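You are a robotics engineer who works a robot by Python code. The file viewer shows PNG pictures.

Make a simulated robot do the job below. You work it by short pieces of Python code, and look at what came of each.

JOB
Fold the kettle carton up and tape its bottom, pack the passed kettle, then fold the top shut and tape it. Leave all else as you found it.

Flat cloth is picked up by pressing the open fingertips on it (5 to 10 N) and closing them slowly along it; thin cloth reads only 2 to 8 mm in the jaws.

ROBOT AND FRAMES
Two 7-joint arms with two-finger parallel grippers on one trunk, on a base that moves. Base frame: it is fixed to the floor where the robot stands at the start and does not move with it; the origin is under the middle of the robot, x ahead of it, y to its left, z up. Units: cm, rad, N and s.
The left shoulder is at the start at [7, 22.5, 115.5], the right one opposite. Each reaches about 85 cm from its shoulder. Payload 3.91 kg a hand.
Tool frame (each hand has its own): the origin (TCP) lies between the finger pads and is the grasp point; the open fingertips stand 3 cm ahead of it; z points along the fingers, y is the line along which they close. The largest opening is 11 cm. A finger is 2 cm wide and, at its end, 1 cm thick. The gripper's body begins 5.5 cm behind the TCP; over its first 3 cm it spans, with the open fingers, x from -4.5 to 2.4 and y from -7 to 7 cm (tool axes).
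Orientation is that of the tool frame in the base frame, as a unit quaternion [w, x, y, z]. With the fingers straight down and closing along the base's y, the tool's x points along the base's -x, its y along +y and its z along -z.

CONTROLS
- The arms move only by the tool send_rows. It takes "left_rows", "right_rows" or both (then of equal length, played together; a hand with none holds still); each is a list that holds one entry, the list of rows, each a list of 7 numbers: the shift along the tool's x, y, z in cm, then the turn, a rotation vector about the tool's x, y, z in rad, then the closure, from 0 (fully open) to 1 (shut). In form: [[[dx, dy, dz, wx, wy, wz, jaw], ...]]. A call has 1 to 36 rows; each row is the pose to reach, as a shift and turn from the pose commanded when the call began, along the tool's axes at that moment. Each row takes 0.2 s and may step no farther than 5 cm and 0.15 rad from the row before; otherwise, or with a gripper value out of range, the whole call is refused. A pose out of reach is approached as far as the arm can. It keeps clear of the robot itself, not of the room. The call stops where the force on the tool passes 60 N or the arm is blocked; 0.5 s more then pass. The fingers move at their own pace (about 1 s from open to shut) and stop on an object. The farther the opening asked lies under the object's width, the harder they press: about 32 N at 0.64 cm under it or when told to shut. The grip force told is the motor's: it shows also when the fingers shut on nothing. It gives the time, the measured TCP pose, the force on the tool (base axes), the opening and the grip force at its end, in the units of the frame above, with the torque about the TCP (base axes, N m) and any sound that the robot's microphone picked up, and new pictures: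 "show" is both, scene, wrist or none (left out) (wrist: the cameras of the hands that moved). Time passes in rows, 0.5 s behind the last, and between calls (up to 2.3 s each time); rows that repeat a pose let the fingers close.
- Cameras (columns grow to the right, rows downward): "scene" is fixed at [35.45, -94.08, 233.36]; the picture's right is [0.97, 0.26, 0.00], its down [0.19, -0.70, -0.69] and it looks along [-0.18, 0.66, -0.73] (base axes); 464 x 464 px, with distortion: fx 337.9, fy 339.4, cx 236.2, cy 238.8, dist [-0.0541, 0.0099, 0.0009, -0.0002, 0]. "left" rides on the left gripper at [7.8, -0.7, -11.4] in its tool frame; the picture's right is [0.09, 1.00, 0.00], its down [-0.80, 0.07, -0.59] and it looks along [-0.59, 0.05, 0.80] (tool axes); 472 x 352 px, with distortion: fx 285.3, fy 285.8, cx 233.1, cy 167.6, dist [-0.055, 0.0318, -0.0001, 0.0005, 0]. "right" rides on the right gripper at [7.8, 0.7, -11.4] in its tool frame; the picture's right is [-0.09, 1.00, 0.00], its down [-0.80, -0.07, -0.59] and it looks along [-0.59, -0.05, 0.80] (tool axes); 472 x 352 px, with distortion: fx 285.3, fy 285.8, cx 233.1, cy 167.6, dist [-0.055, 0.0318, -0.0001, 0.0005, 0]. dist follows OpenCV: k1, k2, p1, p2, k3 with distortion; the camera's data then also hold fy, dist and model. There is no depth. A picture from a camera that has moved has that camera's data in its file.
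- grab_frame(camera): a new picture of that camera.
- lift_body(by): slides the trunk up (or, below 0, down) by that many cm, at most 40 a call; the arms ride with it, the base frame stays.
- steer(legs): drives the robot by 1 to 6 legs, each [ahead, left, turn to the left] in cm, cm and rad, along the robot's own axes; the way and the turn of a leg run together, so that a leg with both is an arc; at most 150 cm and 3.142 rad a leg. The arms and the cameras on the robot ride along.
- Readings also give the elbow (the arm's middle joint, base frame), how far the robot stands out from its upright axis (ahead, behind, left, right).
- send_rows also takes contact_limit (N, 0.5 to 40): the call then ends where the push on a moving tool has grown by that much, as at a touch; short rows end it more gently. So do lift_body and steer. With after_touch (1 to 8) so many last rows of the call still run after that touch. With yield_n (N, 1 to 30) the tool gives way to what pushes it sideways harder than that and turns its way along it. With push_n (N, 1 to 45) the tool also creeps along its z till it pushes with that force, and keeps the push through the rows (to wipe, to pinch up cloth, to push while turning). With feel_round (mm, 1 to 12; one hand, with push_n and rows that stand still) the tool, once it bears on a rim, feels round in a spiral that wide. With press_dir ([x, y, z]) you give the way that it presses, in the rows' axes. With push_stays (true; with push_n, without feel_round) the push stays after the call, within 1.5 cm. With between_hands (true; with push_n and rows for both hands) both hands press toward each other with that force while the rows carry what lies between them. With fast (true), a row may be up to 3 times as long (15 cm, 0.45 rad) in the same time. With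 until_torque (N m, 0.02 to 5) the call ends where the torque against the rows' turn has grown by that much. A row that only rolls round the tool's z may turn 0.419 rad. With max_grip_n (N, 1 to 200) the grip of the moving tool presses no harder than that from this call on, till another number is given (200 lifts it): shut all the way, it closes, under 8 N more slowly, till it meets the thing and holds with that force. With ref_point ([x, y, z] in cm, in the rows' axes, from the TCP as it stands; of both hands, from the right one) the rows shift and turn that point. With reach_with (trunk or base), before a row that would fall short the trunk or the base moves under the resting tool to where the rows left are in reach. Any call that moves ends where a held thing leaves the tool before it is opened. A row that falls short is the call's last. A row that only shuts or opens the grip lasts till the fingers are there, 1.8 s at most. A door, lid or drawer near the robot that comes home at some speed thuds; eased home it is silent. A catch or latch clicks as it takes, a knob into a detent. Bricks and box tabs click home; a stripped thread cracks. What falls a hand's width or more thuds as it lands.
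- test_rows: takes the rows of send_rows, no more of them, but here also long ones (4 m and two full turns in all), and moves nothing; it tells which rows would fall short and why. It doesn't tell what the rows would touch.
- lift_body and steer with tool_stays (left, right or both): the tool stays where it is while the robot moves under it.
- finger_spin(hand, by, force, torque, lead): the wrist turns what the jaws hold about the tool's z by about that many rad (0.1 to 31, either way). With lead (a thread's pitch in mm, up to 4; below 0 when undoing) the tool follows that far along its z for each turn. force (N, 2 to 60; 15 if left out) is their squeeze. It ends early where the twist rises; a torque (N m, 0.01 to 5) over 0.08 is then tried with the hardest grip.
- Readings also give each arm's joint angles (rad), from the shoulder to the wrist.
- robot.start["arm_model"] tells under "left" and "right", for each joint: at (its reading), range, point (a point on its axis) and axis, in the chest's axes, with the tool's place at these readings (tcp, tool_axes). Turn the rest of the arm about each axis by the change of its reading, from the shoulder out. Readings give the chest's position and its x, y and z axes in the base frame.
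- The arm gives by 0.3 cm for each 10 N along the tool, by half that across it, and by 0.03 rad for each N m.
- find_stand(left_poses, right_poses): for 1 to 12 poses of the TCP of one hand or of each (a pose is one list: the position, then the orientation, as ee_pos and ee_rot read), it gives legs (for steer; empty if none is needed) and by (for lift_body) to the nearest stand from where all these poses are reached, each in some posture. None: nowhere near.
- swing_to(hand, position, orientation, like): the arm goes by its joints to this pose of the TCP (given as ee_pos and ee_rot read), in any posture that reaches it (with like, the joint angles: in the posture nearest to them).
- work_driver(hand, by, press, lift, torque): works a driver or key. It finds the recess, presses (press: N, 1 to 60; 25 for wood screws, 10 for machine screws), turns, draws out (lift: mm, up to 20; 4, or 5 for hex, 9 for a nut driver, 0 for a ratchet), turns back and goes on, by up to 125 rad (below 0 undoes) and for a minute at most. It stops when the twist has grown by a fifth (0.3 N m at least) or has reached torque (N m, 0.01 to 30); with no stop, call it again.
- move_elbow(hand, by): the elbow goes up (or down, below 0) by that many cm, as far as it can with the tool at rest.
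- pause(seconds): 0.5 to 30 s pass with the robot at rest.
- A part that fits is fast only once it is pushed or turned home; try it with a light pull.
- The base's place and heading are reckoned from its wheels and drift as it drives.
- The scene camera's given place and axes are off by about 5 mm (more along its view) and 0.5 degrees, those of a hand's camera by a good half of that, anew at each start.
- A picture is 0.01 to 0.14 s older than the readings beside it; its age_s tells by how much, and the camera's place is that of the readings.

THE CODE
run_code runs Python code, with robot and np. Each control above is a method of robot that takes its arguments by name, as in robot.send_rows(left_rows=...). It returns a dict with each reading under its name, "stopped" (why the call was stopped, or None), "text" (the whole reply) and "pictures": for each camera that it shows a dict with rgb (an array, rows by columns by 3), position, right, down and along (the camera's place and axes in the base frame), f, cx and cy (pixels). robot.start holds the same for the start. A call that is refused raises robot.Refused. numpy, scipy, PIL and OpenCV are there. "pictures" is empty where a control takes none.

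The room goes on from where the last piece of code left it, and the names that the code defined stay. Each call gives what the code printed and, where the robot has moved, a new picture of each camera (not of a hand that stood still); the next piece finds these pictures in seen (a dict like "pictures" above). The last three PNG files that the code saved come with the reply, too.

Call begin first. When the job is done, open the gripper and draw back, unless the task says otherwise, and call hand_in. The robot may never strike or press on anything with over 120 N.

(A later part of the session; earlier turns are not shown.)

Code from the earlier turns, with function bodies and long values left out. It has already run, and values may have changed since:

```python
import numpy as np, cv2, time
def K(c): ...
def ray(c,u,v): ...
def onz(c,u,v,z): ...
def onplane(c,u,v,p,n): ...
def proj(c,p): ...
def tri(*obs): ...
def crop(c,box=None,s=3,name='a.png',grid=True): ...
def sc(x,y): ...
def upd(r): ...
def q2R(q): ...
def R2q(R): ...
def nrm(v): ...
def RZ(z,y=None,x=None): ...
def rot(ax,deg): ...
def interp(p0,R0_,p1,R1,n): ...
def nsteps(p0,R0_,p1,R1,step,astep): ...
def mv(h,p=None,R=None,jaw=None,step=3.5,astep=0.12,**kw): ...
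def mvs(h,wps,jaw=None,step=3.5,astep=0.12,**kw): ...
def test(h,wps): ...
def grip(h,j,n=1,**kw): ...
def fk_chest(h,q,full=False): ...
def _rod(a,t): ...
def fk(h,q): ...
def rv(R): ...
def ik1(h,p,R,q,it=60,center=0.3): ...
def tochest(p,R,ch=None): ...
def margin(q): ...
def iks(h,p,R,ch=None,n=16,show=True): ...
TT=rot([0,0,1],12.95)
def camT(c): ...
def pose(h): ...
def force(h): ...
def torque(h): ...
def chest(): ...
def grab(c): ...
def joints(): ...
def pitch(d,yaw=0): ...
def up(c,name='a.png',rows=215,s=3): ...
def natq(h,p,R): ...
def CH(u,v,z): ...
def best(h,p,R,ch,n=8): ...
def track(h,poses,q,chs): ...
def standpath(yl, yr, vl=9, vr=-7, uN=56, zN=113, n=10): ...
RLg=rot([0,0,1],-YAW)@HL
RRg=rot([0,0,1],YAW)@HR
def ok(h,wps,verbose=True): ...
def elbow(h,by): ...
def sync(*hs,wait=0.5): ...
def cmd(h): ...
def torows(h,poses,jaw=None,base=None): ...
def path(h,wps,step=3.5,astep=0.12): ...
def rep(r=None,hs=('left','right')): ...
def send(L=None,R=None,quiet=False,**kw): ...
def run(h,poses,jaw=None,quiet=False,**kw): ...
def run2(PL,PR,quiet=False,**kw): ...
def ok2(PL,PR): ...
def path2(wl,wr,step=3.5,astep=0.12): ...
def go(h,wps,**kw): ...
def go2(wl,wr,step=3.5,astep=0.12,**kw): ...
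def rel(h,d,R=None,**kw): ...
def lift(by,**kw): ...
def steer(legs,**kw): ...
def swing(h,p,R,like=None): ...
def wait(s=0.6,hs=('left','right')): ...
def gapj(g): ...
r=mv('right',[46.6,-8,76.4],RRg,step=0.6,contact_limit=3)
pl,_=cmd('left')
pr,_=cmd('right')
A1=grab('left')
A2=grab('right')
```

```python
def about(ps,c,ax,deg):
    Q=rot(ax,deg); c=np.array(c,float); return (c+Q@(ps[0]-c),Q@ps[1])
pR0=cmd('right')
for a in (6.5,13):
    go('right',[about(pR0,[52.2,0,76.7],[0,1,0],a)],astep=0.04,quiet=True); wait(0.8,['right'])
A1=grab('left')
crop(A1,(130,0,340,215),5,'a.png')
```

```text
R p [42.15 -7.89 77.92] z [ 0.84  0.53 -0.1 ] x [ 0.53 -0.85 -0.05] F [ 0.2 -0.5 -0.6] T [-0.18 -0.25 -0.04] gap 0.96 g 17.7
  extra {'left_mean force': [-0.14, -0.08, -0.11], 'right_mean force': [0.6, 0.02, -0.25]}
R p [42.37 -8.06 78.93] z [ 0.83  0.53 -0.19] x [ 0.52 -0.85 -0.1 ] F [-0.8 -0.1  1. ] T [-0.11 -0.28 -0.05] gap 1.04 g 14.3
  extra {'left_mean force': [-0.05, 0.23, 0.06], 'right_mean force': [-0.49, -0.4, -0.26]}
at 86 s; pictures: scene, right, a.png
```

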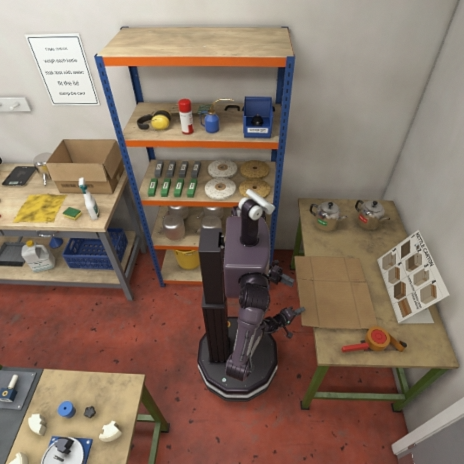

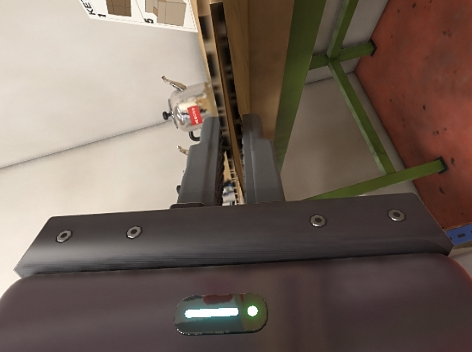

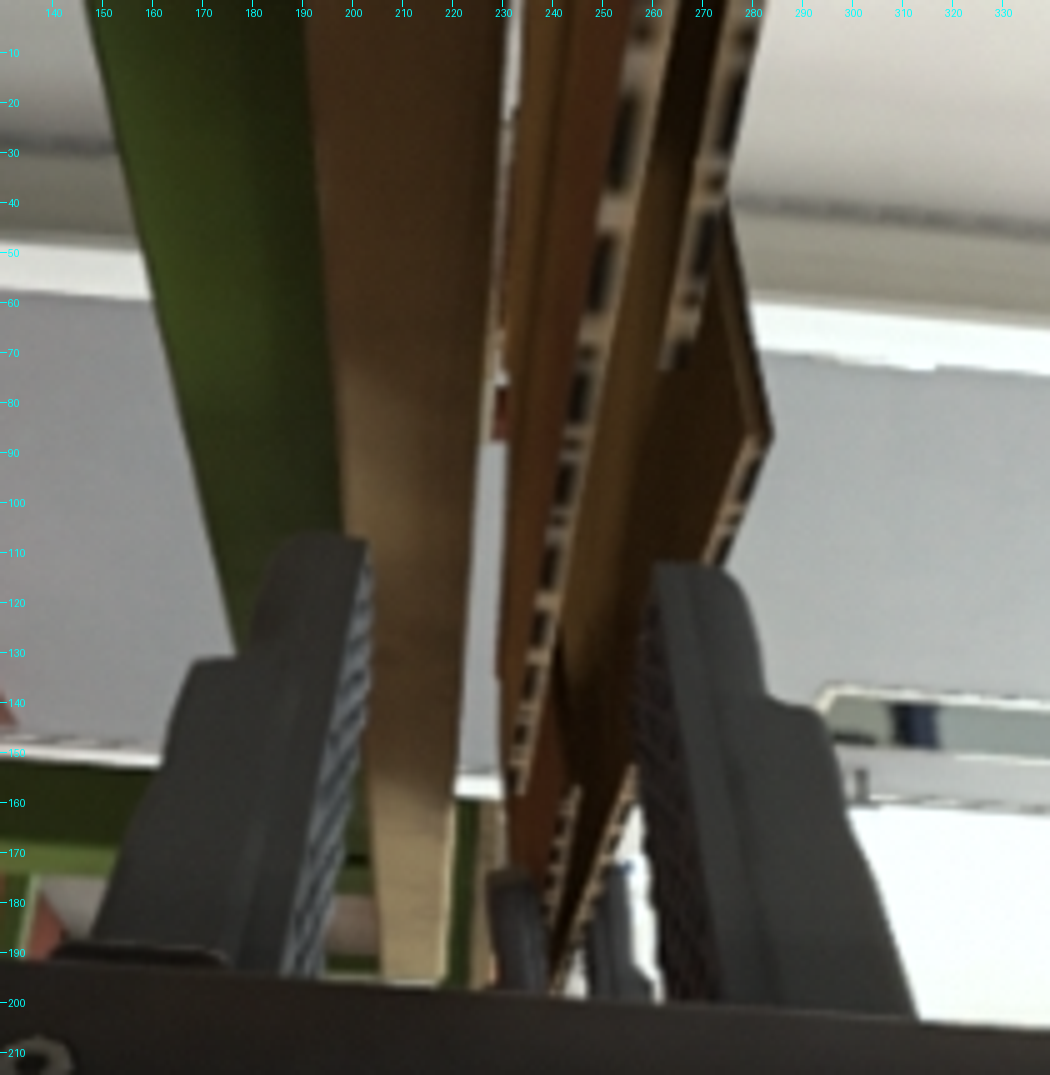

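```python
go('left',[([38.5,10.5,75.95],None)],quiet=True); wait(0.5,['left'])
A0=grab('left')
r=mv('left',[41.2,10.5,75.95],None,step=0.5,contact_limit=3)
A1=grab('left')
crop(A0,(130,0,340,215),4,'a.png');crop(A1,(130,0,340,215),4,'b.png')
```

```text
L p [38.57 10.27 75.84] z [ 0.85 -0.53 -0.  ] x [0.53 0.85 0.01] F [-0.4 -0.8  0.1] T [ 0.01 -0.   -0.01] gap 2.99 g 0.1
  extra {'left_mean force': [0.25, -0.04, 0.17], 'right_mean force': [0.4, 0.1, -0.43]}
L p [41.28 10.57 75.9 ] z [ 0.85 -0.53 -0.  ] x [0.53 0.85 0.01] F [ 0.2 -0.3  0.3] T [-0.02  0.04  0.01] gap 2.99 g 0.0
at 89 s; pictures: scene, left, a.png, b.png
```

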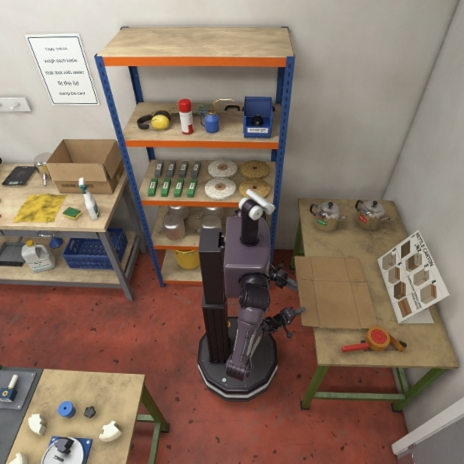

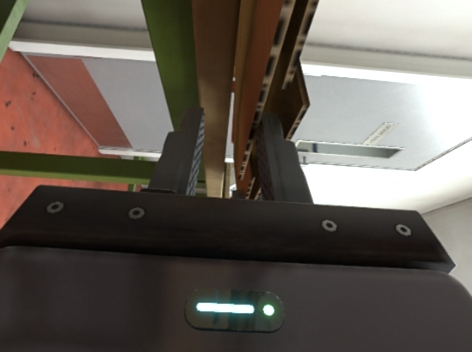

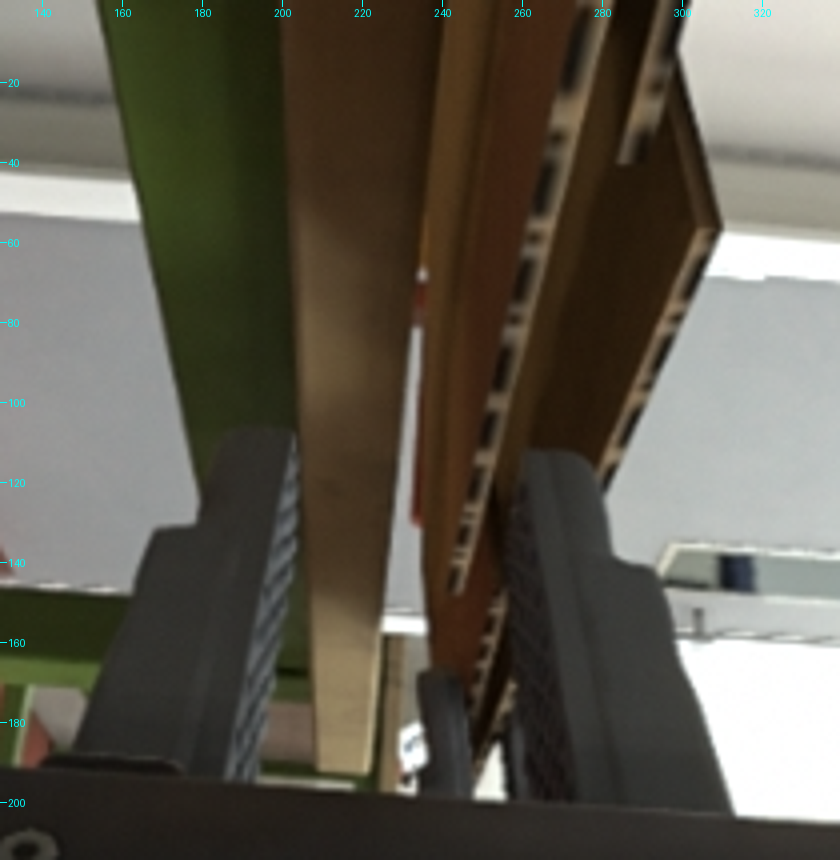

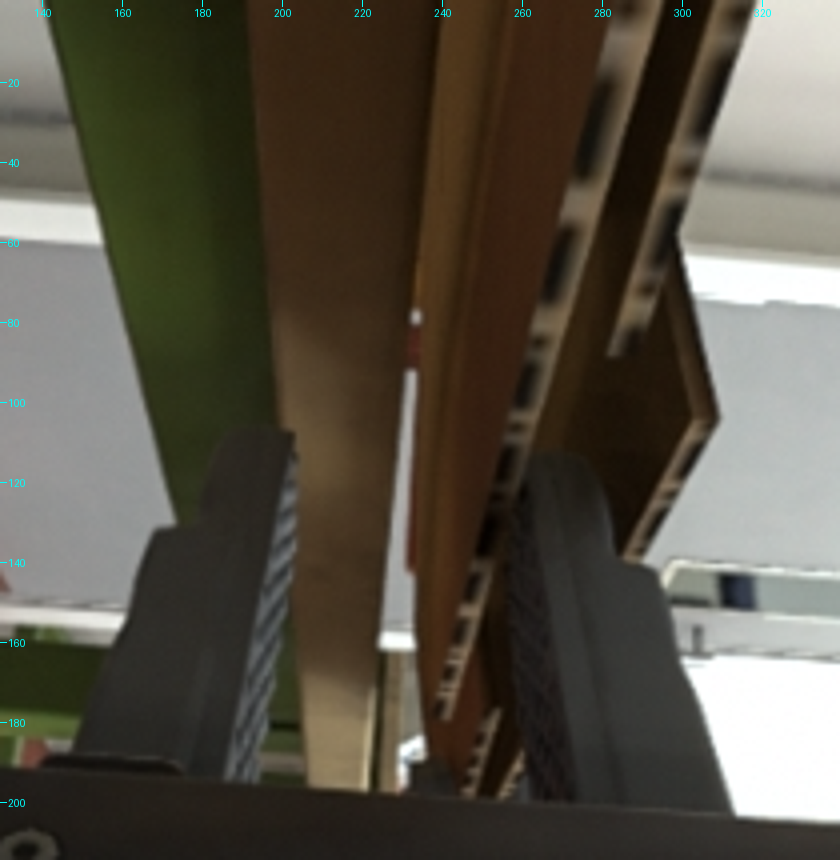

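```python
r=mv('left',[41.2,10.5,75.15],None,step=0.4,contact_limit=4)
r=mv('left',[43.8,10.8,75.1],None,step=0.5,contact_limit=4)
p,R=cmd('left')
run('left',[(p+[0,0,0.3],R,gapj(2.3)),(p+[0,0,0.6],R,gapj(1.7)),(p+[0,0,0.9],R,gapj(1.1))])
run('left',[(p+[0,0,1.1],R,1.0)]*3,max_grip_n=200)
wait(0.8)
A1=grab('left');A2=grab('right')
crop(A1,(130,0,340,215),4,'a.png');crop(A2,(130,0,340,215),4,'b.png')
```

```text
L p [41.27 10.42 75.07] z [ 0.85 -0.53  0.  ] x [0.53 0.85 0.01] F [-0.2 -1.2  1.8] T [ 0.04 -0.06 -0.04] gap 3.02 g 0.9
STOPPED: stopped in row 6 (left hand): the force on the tool changed by as much as was asked; the commanded pose now lies on the row's line, as far along as the tool got
L p [42.84 10.54 75.22] z [ 0.85 -0.53  0.  ] x [0.53 0.85 0.01] F [ 0.3 -0.2  2. ] T [ 0.02 -0.03 -0.01] gap 3.01 g 0.6
L p [42.72 10.75 76.  ] z [ 0.85 -0.53 -0.01] x [0.53 0.85 0.  ] F [ 0.   0.  -0.4] T [-0.02  0.    0.  ] gap 2.08 g 0.0
L p [42.76 10.74 76.21] z [ 0.85 -0.53  0.02] x [0.53 0.85 0.01] F [-0.9  0.   4.1] T [-0.22 -0.34 -0.05] gap 0.27 g 31.7
  extra {'left_mean force': [-1.97, 0.64, 4.32], 'right_mean force': [1.04, -0.47, -4.09]}
L p [42.77 10.75 76.22] z [ 0.85 -0.53  0.02] x [0.53 0.85 0.01] F [-1.3  1.6  5.2] T [-0.18 -0.31 -0.06] gap 0.28 g 31.7
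R p [42.45 -8.04 78.95] z [ 0.83  0.53 -0.19] x [ 0.52 -0.85 -0.1 ] F [ 2.3 -1.2 -4.1] T [-0.19 -0.1  -0.01] gap 1.03 g 13.2
  extra {'left_mean force': [-2.25, 0.93, 4.61], 'right_mean force': [1.88, -0.79, -4.04]}
at 95 s; pictures: scene, left, a.png, b.png
```

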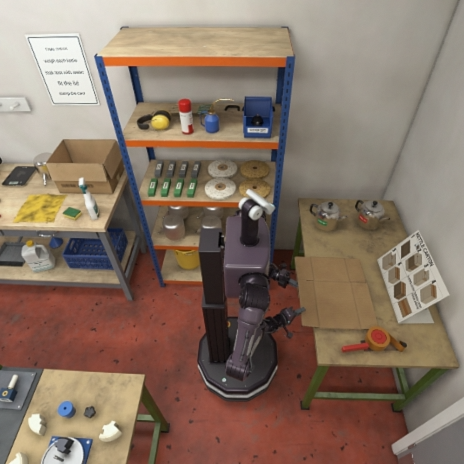

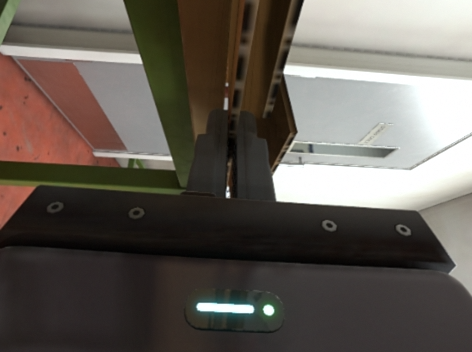

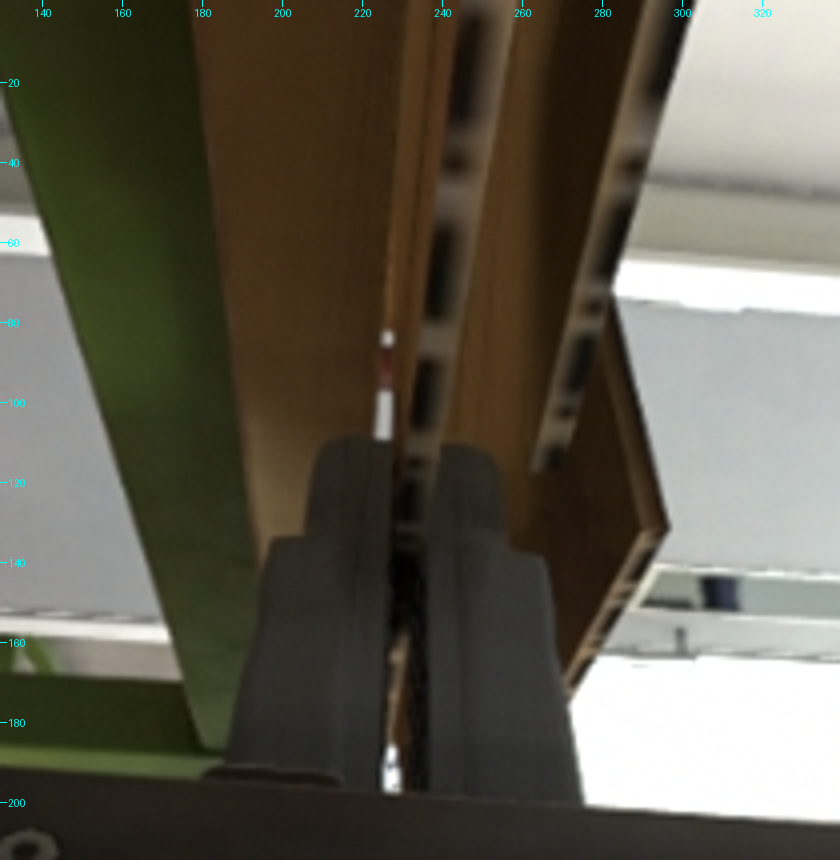

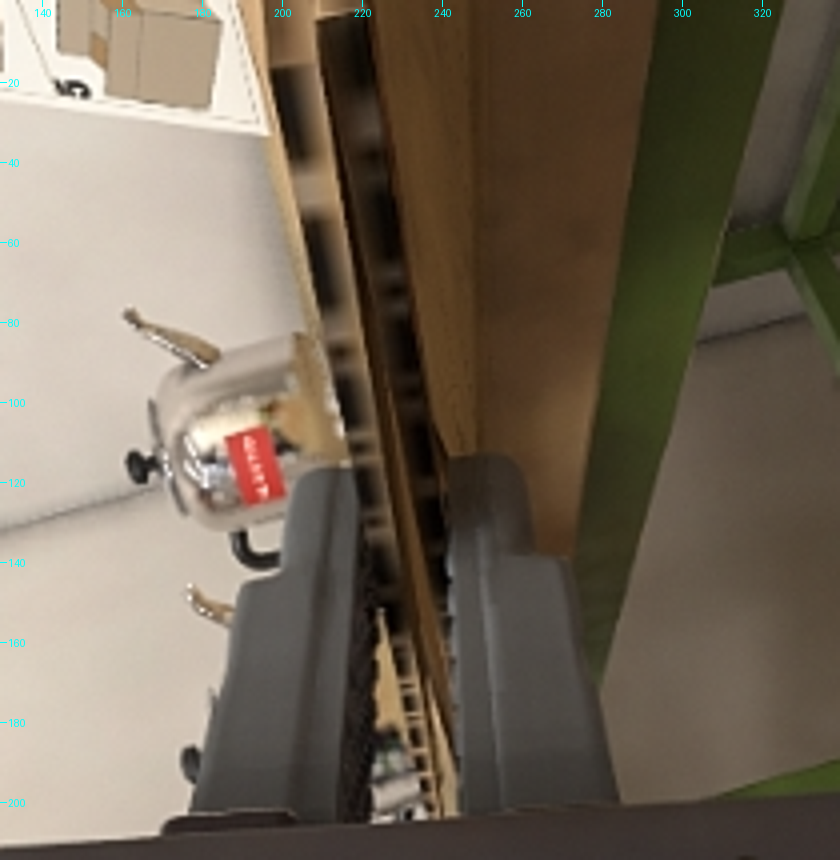

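```python
p,R=cmd('right')
run('right',[(p+[0,0,0.15],R,gapj(1.6))]*3,max_grip_n=200)
r=mv('right',p+[0.2,10.2,0.35],None,step=0.8,contact_limit=10)
wait(0.6)
A1=grab('left');A2=grab('right')
crop(A1,(130,0,340,215),4,'a.png');crop(A2,(130,0,340,215),4,'b.png')
```

```text
R p [42.28 -7.97 79.24] z [ 0.83  0.53 -0.19] x [ 0.52 -0.85 -0.1 ] F [ 1.2 -3.3 -3.6] T [-0.12  0.03 -0.04] gap 1.69 g 2.0
  extra {'left_mean force': [-0.81, 1.57, 3.56], 'right_mean force': [1.15, -0.81, -3.36]}
R p [42.49  2.31 79.39] z [ 0.83  0.53 -0.2 ] x [ 0.52 -0.85 -0.11] F [-2.4 -1.8 -1.9] T [-0.02  0.05 -0.04] gap 1.63 g 1.7
L p [42.89 10.77 76.26] z [ 0.85 -0.52  0.  ] x [0.52 0.85 0.01] F [1.7 0.5 0.6] T [-0.15 -0.14  0.31] gap 0.28 g 31.7
R p [42.55  2.32 79.31] z [ 0.82  0.53 -0.2 ] x [ 0.52 -0.85 -0.11] F [-1.  -0.3 -1. ] T [-0.03  0.02 -0.02] gap 1.62 g 1.0
  extra {'left_mean force': [1.85, 1.92, 1.27], 'right_mean force': [-1.33, -0.95, -0.92]}
at 101 s; pictures: scene, right, a.png, b.png
```

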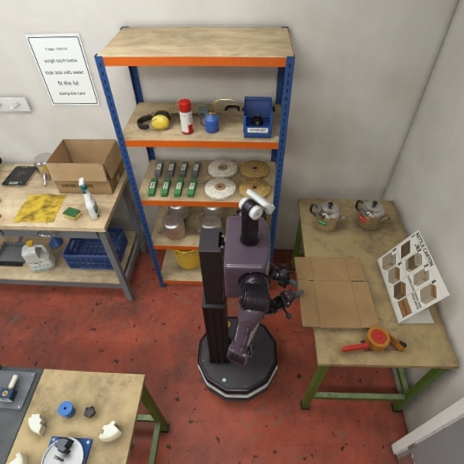

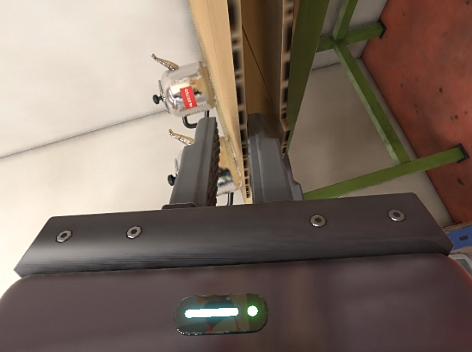

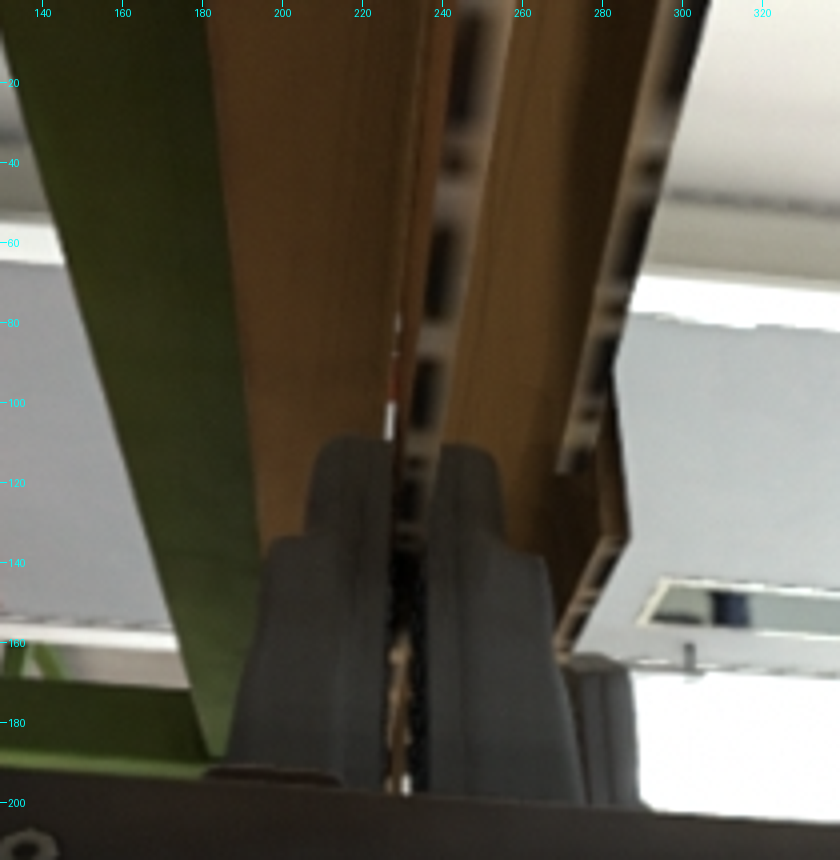

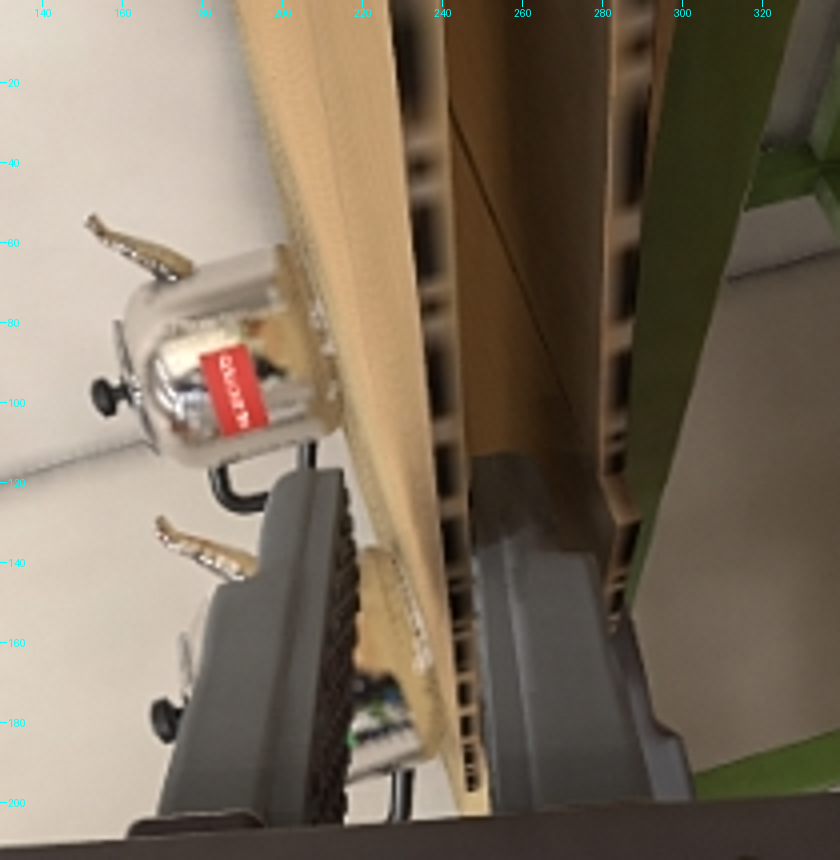

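```python
go('right',[([42.6,2.3,81.0],RRg)],step=0.5,astep=0.05); 
r=mv('right',[44.3,-4.5,81.0],None,step=0.8,contact_limit=8)
p,R=cmd('right')
run('right',[(p+[0,0,-0.3],R,gapj(0.9)),(p+[0,0,-0.6],R,1.0),(p+[0,0,-0.6],R,1.0),(p+[0,0,-0.6],R,1.0)])
wait(0.8)
A1=grab('left');A2=grab('right')
crop(A1,(130,0,340,215),4,'a.png');crop(A2,(130,0,340,215),4,'b.png')
```

```text
R p [42.53  2.52 80.94] z [ 0.85  0.53 -0.01] x [ 0.53 -0.85  0.01] F [-0.4  0.8 -2.5] T [0.   0.06 0.04] gap 1.65 g 1.4
R p [44.41 -4.47 80.84] z [ 0.85  0.53 -0.01] x [ 0.53 -0.85  0.01] F [-0.9  1.9 -3.8] T [0.01 0.1  0.06] gap 1.65 g 1.6
R p [44.49 -4.26 80.41] z [ 0.85  0.53 -0.  ] x [ 0.53 -0.85  0.01] F [-0.4 -1.4  0.4] T [ 0.09  0.17 -0.01] gap 0.32 g 31.7
  extra {'left_mean force': [0.2, 0.01, 1.48], 'right_mean force': [-0.01, -0.25, -0.18]}
L p [42.84 10.78 76.24] z [ 0.85 -0.53  0.  ] x [0.53 0.85 0.  ] F [-0.3  1.4  1.1] T [-0.23 -0.11 -0.06] gap 0.28 g 31.5
R p [44.47 -4.23 80.42] z [ 0.85  0.53 -0.  ] x [ 0.53 -0.85  0.01] F [-0.1 -1.3 -0.1] T [0.11 0.1  0.01] gap 0.32 g 31.8
  extra {'left_mean force': [-0.2, 1.26, 1.49], 'right_mean force': [0.24, -0.85, 0.14]}
at 107 s; pictures: scene, right, a.png, b.png
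```

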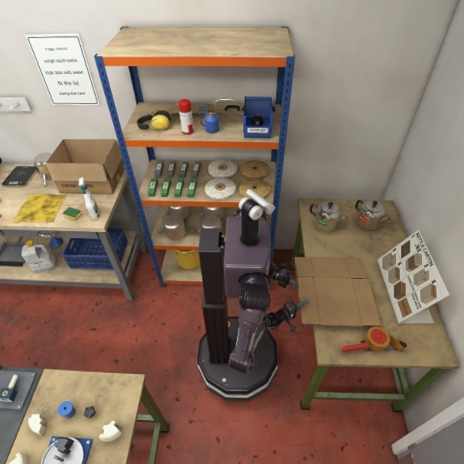

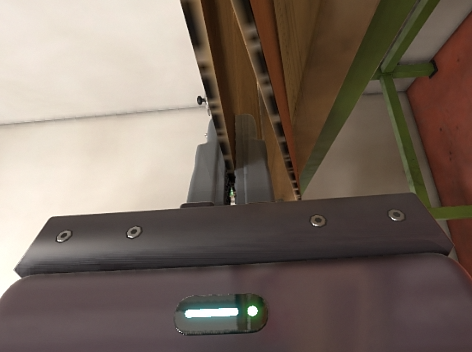

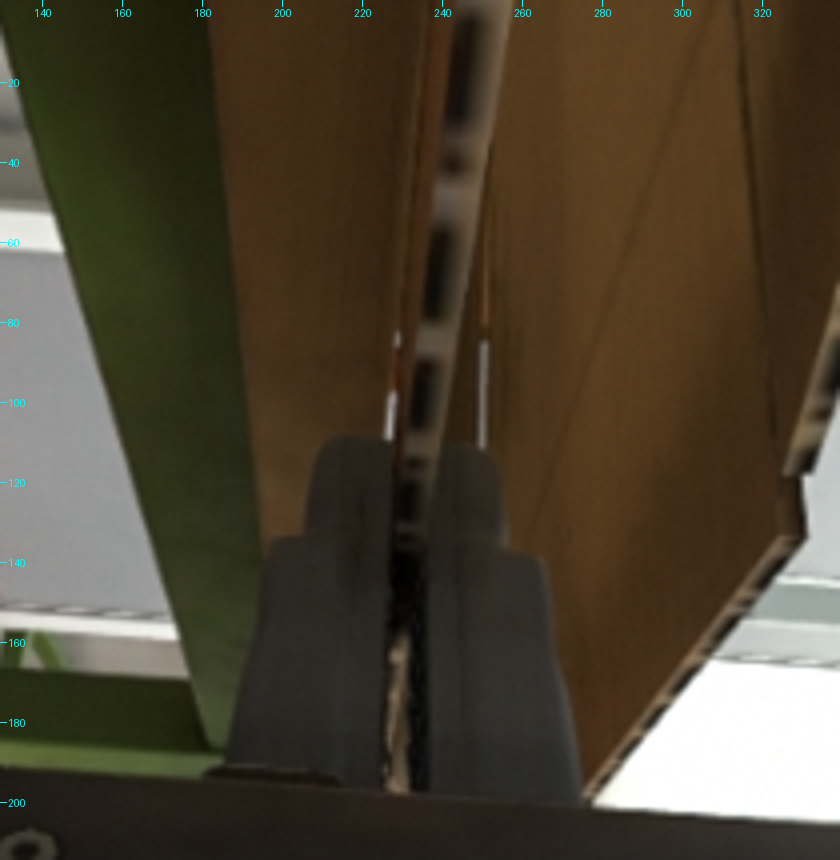

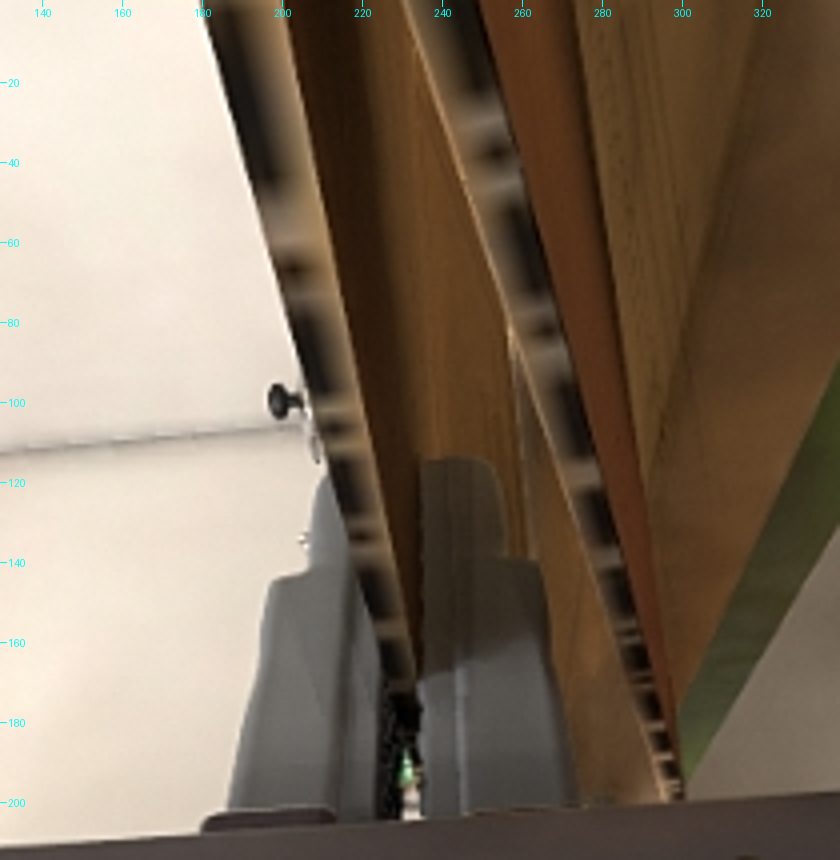

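```python
p,R=cmd('right')
go('right',[(p+[0,0.85,2.65],None)],step=0.7); wait(0.5)
p,R=cmd('left')
run('left',[(p+[0,0,-0.2],R,gapj(1.1))]*3)
r=mv('left',[44.3,22.5,75.95],None,step=0.8,contact_limit=8)
p,R=cmd('left')
run('left',[(p+[0,0,0.25],R,1.0)]*4)
wait(0.8)
A1=grab('left');S=grab('scene')
crop(S,(280,220,420,360),6,'a.png')
```

```text
R p [44.17 -3.47 83.08] z [ 0.85  0.53 -0.01] x [ 0.53 -0.85  0.01] F [ 1.3 -0.8 -3.2] T [ 0.12  0.24 -0.01] gap 0.32 g 31.6
L p [42.8  10.78 76.27] z [ 0.85 -0.53  0.01] x [0.53 0.85 0.  ] F [-1.6  1.7  2.4] T [-0.22 -0.19 -0.09] gap 0.28 g 31.7
R p [44.17 -3.46 83.12] z [ 0.85  0.53 -0.01] x [ 0.53 -0.85  0.01] F [ 0.9 -1.5 -2.8] T [ 0.05  0.19 -0.11] gap 0.32 g 32.1
  extra {'left_mean force': [-1.68, 1.17, 2.29], 'right_mean force': [1.31, -0.91, -3.2]}
L p [42.92 10.7  75.84] z [ 0.85 -0.53  0.  ] x [0.53 0.85 0.01] F [-1.1  1.   1. ] T [-0.04 -0.06  0.05] gap 1.11 g 1.1
  extra {'left_mean force': [-1.25, 0.4, 1.85], 'right_mean force': [0.77, -0.28, -2.48]}
L p [44.27 22.63 75.78] z [ 0.85 -0.53  0.  ] x [0.53 0.85 0.01] F [-0.2 -2.2  2.9] T [-0.07 -0.08 -0.07] gap 1.13 g 0.9
L p [44.38 22.64 76.  ] z [ 0.85 -0.53  0.01] x [0.53 0.85 0.01] F [-0.4 -1.3  4.7] T [-0.23 -0.23  0.04] gap 0.3 g 31.9
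  extra {'left_mean force': [-0.52, -1.32, 4.32], 'right_mean force': [0.11, 1.39, -3.2]}
L p [44.38 22.64 75.99] z [ 0.85 -0.53  0.01] x [0.53 0.85 0.01] F [-0.9 -1.1  4. ] T [-0.2  -0.24  0.  ] gap 0.3 g 31.8
R p [44.08 -3.31 82.99] z [ 0.85  0.53 -0.01] x [ 0.53 -0.85  0.01] F [-0.5  2.2 -3.2] T [0.13 0.23 0.02] gap 0.32 g 32.2
  extra {'left_mean force': [-0.35, -1.46, 4.76], 'right_mean force': [-0.5, 2.07, -3.09]}
at 117 s; pictures: scene, right, left, a.png
```

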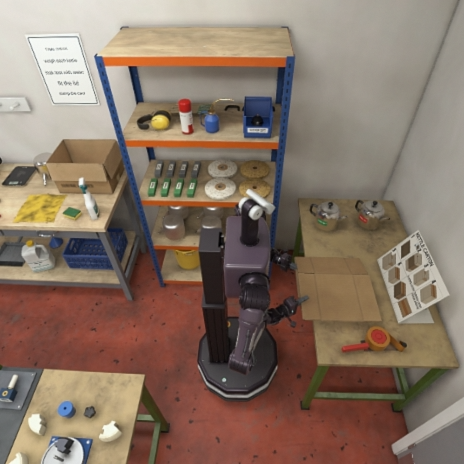

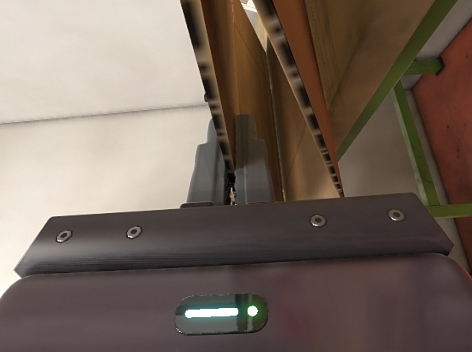

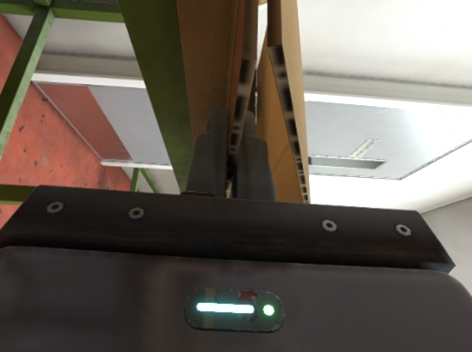

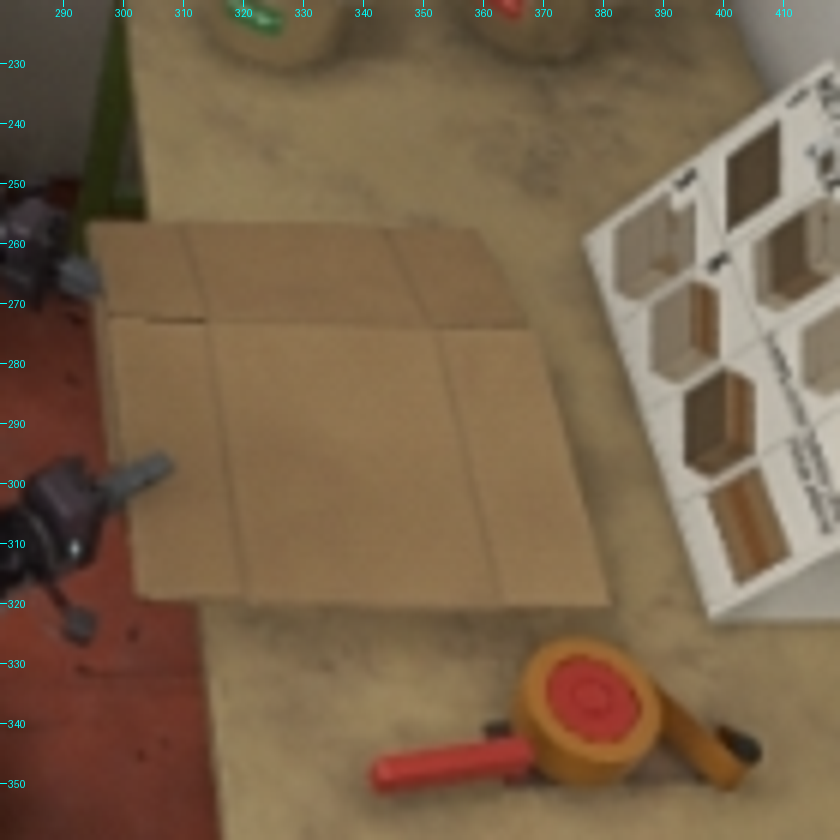

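```python
W_=18.1; TH0=22.4
pL0,RL0=cmd('left'); pR0,RR0=cmd('right'); print(pL0,pR0)
pL0[2]+=0.2; pR0[2]+=0.1
def tubepose(th,W=W_):
    dv=W*(np.cos(np.radians(TH0))-np.cos(np.radians(th))); dz=W*(np.sin(np.radians(th))-np.sin(np.radians(TH0)))
    return (pL0+[0,-0.75*dv,0],RL0),(pR0+[0,0.25*dv,dz],RR0)
TH=TH0
def mf(r,h): return TT.T@np.array(r[h+'_mean force'])
def tube(th,pause=0.8):
    global TH
    ths=np.linspace(TH,th,int(np.ceil(abs(th-TH)/3.5))+1)[1:]
    PL=[tubepose(t)[0] for t in ths];PR=[tubepose(t)[1] for t in ths]
    if not ok2(PL,PR): raise RuntimeError('reach')
    r=run2(PL,PR,quiet=True); TH=th
    if r.get('stopped') or r['short']: raise RuntimeError('stop')
    r=upd(robot.pause(seconds=pause)); fl,fr=mf(r,'left'),mf(r,'right')
    t=np.array([0,np.sin(np.radians(th)),np.cos(np.radians(th))]); n=np.array([0,-np.cos(np.radians(th)),np.sin(np.radians(th))])
    print(th,'FL',fl,'FR',fr,'tang %.2f rad %.2f'%(fr@t,fr@n),'TL',torque('left'),'TR',torque('right'))
    return np.linalg.norm(fr)
for th in (35,50,65,80,90):
    if tube(th)>12: break
S=grab('scene');crop(S,(270,200,420,360),6,'a.png')
```

```text
[44.3 22.5 76.2] [44.3  -3.65 83.05]
35 FL [0.06 3.65 4.39] FR [-0.27 -2.55 -2.51] tang -3.52 rad 0.65 TL [-0.3  -0.21  0.02] TR [-0.02  0.21  0.07]
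50 FL [-0.62  5.05  3.51] FR [ 0.79 -3.63 -1.49] tang -3.74 rad 1.19 TL [-0.26 -0.2  -0.08] TR [0.02 0.15 0.04]
65 FL [-1.89  4.88  3.18] FR [ 1.76 -3.65 -1.14] tang -3.79 rad 0.51 TL [-0.26 -0.18 -0.11] TR [ 0.15  0.08 -0.06]
80 FL [-0.46  4.47  0.88] FR [ 0.36 -3.17  0.88] tang -2.97 rad 1.42 TL [-0.21 -0.    0.02] TR [0.19 0.04 0.03]
90 FL [0.54 4.82 1.6 ] FR [-0.01 -2.92  1.02] tang -2.92 rad 1.02 TL [-0.1  -0.04  0.09] TR [ 0.23 -0.1   0.07]
at 127 s; pictures: scene, right, left, a.png
```

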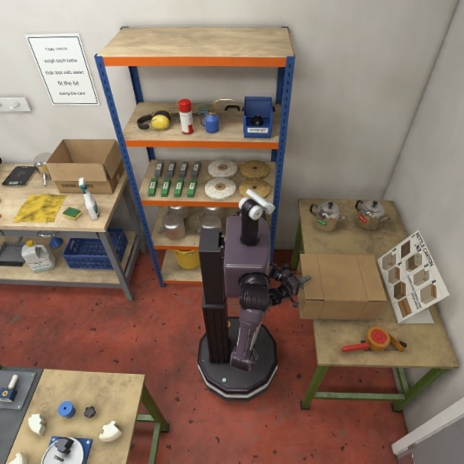

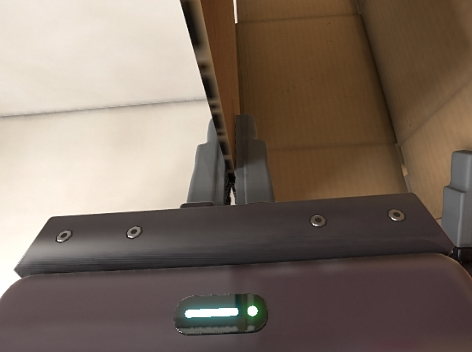

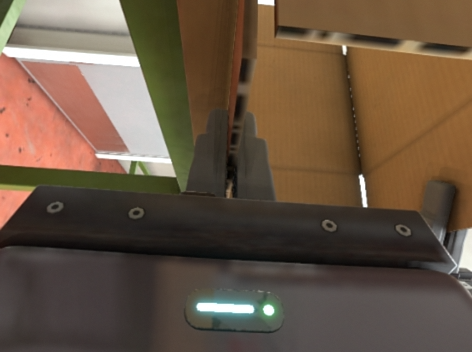

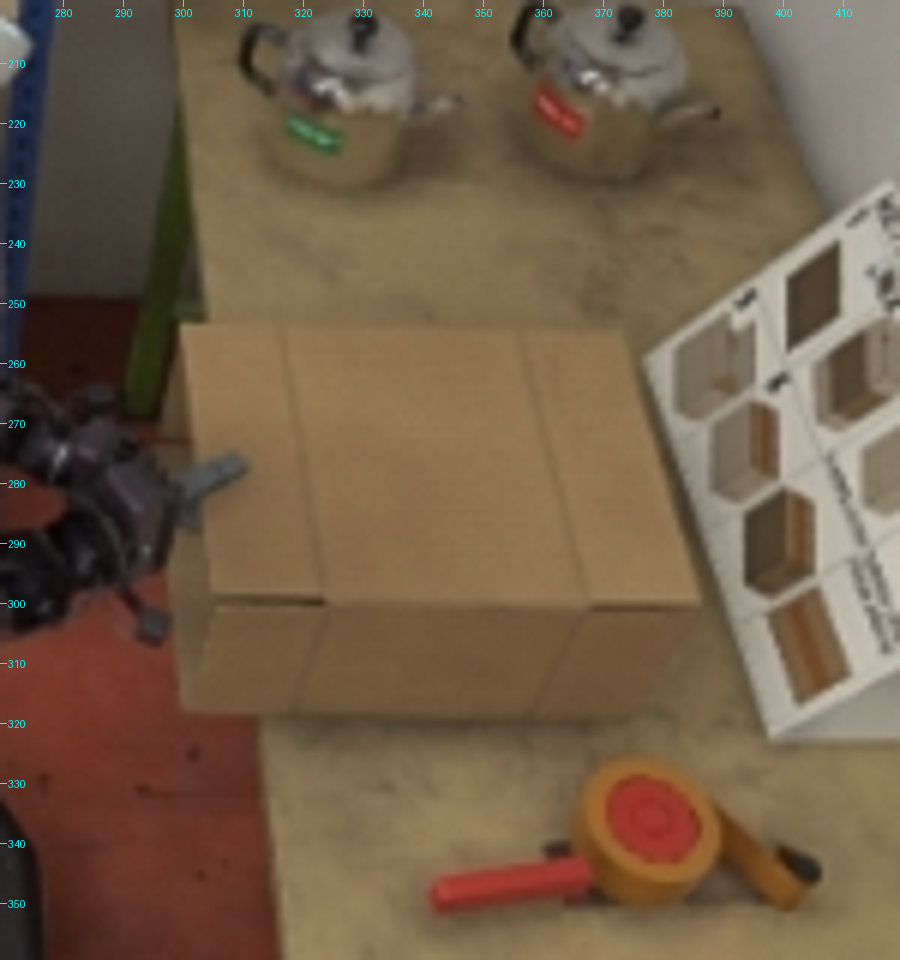

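```python
for th in (100,110,104,98,92,86):
    if tube(th,1.5)>12: break
```

```text
100 FL [-0.24  3.66  0.97] FR [ 0.23 -1.99  2.9 ] tang -2.47 rad 2.51 TL [-0.15 -0.01  0.08] TR [ 0.22 -0.19  0.03]
110 FL [-1.21  4.57  3.1 ] FR [ 0.8  -0.73  3.55] tang -1.90 rad 3.09 TL [-0.12 -0.09  0.15] TR [ 0.27 -0.29  0.06]
104 FL [ 1.91 -2.42  0.96] FR [-2.1  -0.22  3.59] tang -1.09 rad 3.43 TL [-0.08 -0.01  0.  ] TR [ 0.26 -0.24 -0.17]
98 FL [-0.15  0.57 -1.56] FR [-0.24 -0.51  3.35] tang -0.97 rad 3.25 TL [-0.06  0.06 -0.06] TR [ 0.3  -0.22 -0.13]
92 FL [-0.27 -0.66 -1.06] FR [ 0.27 -0.52  3.1 ] tang -0.63 rad 3.08 TL [-0.13  0.03 -0.1 ] TR [ 0.27 -0.21 -0.17]
86 FL [ 0.71 -1.2  -1.9 ] FR [-0.65 -0.52  4.63] tang -0.19 rad 4.65 TL [-0.07  0.1  -0.05] TR [ 0.29 -0.34 -0.09]
at 141 s; pictures: scene, right, left
```

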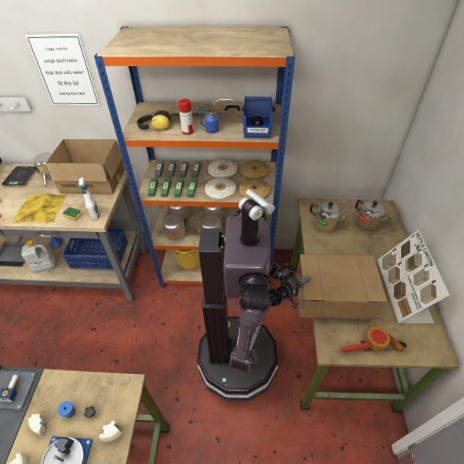

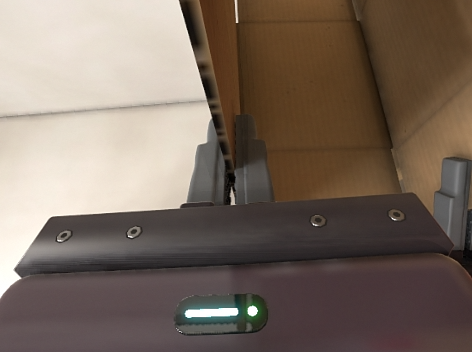

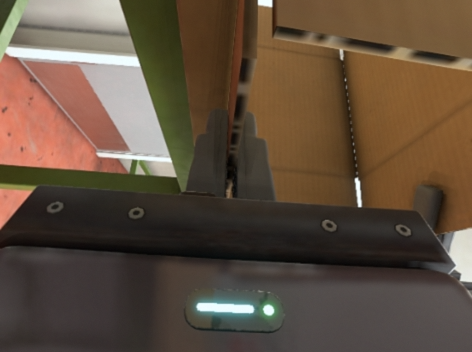

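```python
pL0[2]+=0.0; pR0[2]+=0.4
tube(90,1.0)
A1=grab('left');A2=grab('right');S=grab('scene')
crop(A1,(200,0,472,215),4,'a.png');crop(A2,(180,0,472,215),4,'b.png');crop(S,(285,240,400,330),9,'c.png')
```

```text
90 FL [-0.3   0.97  0.42] FR [-0.08 -0.95 -1.39] tang -0.95 rad -1.39 TL [-0.21 -0.02  0.08] TR [0.14 0.09 0.01]
at 143 s; pictures: scene, right, left, a.png, b.png, c.png
```

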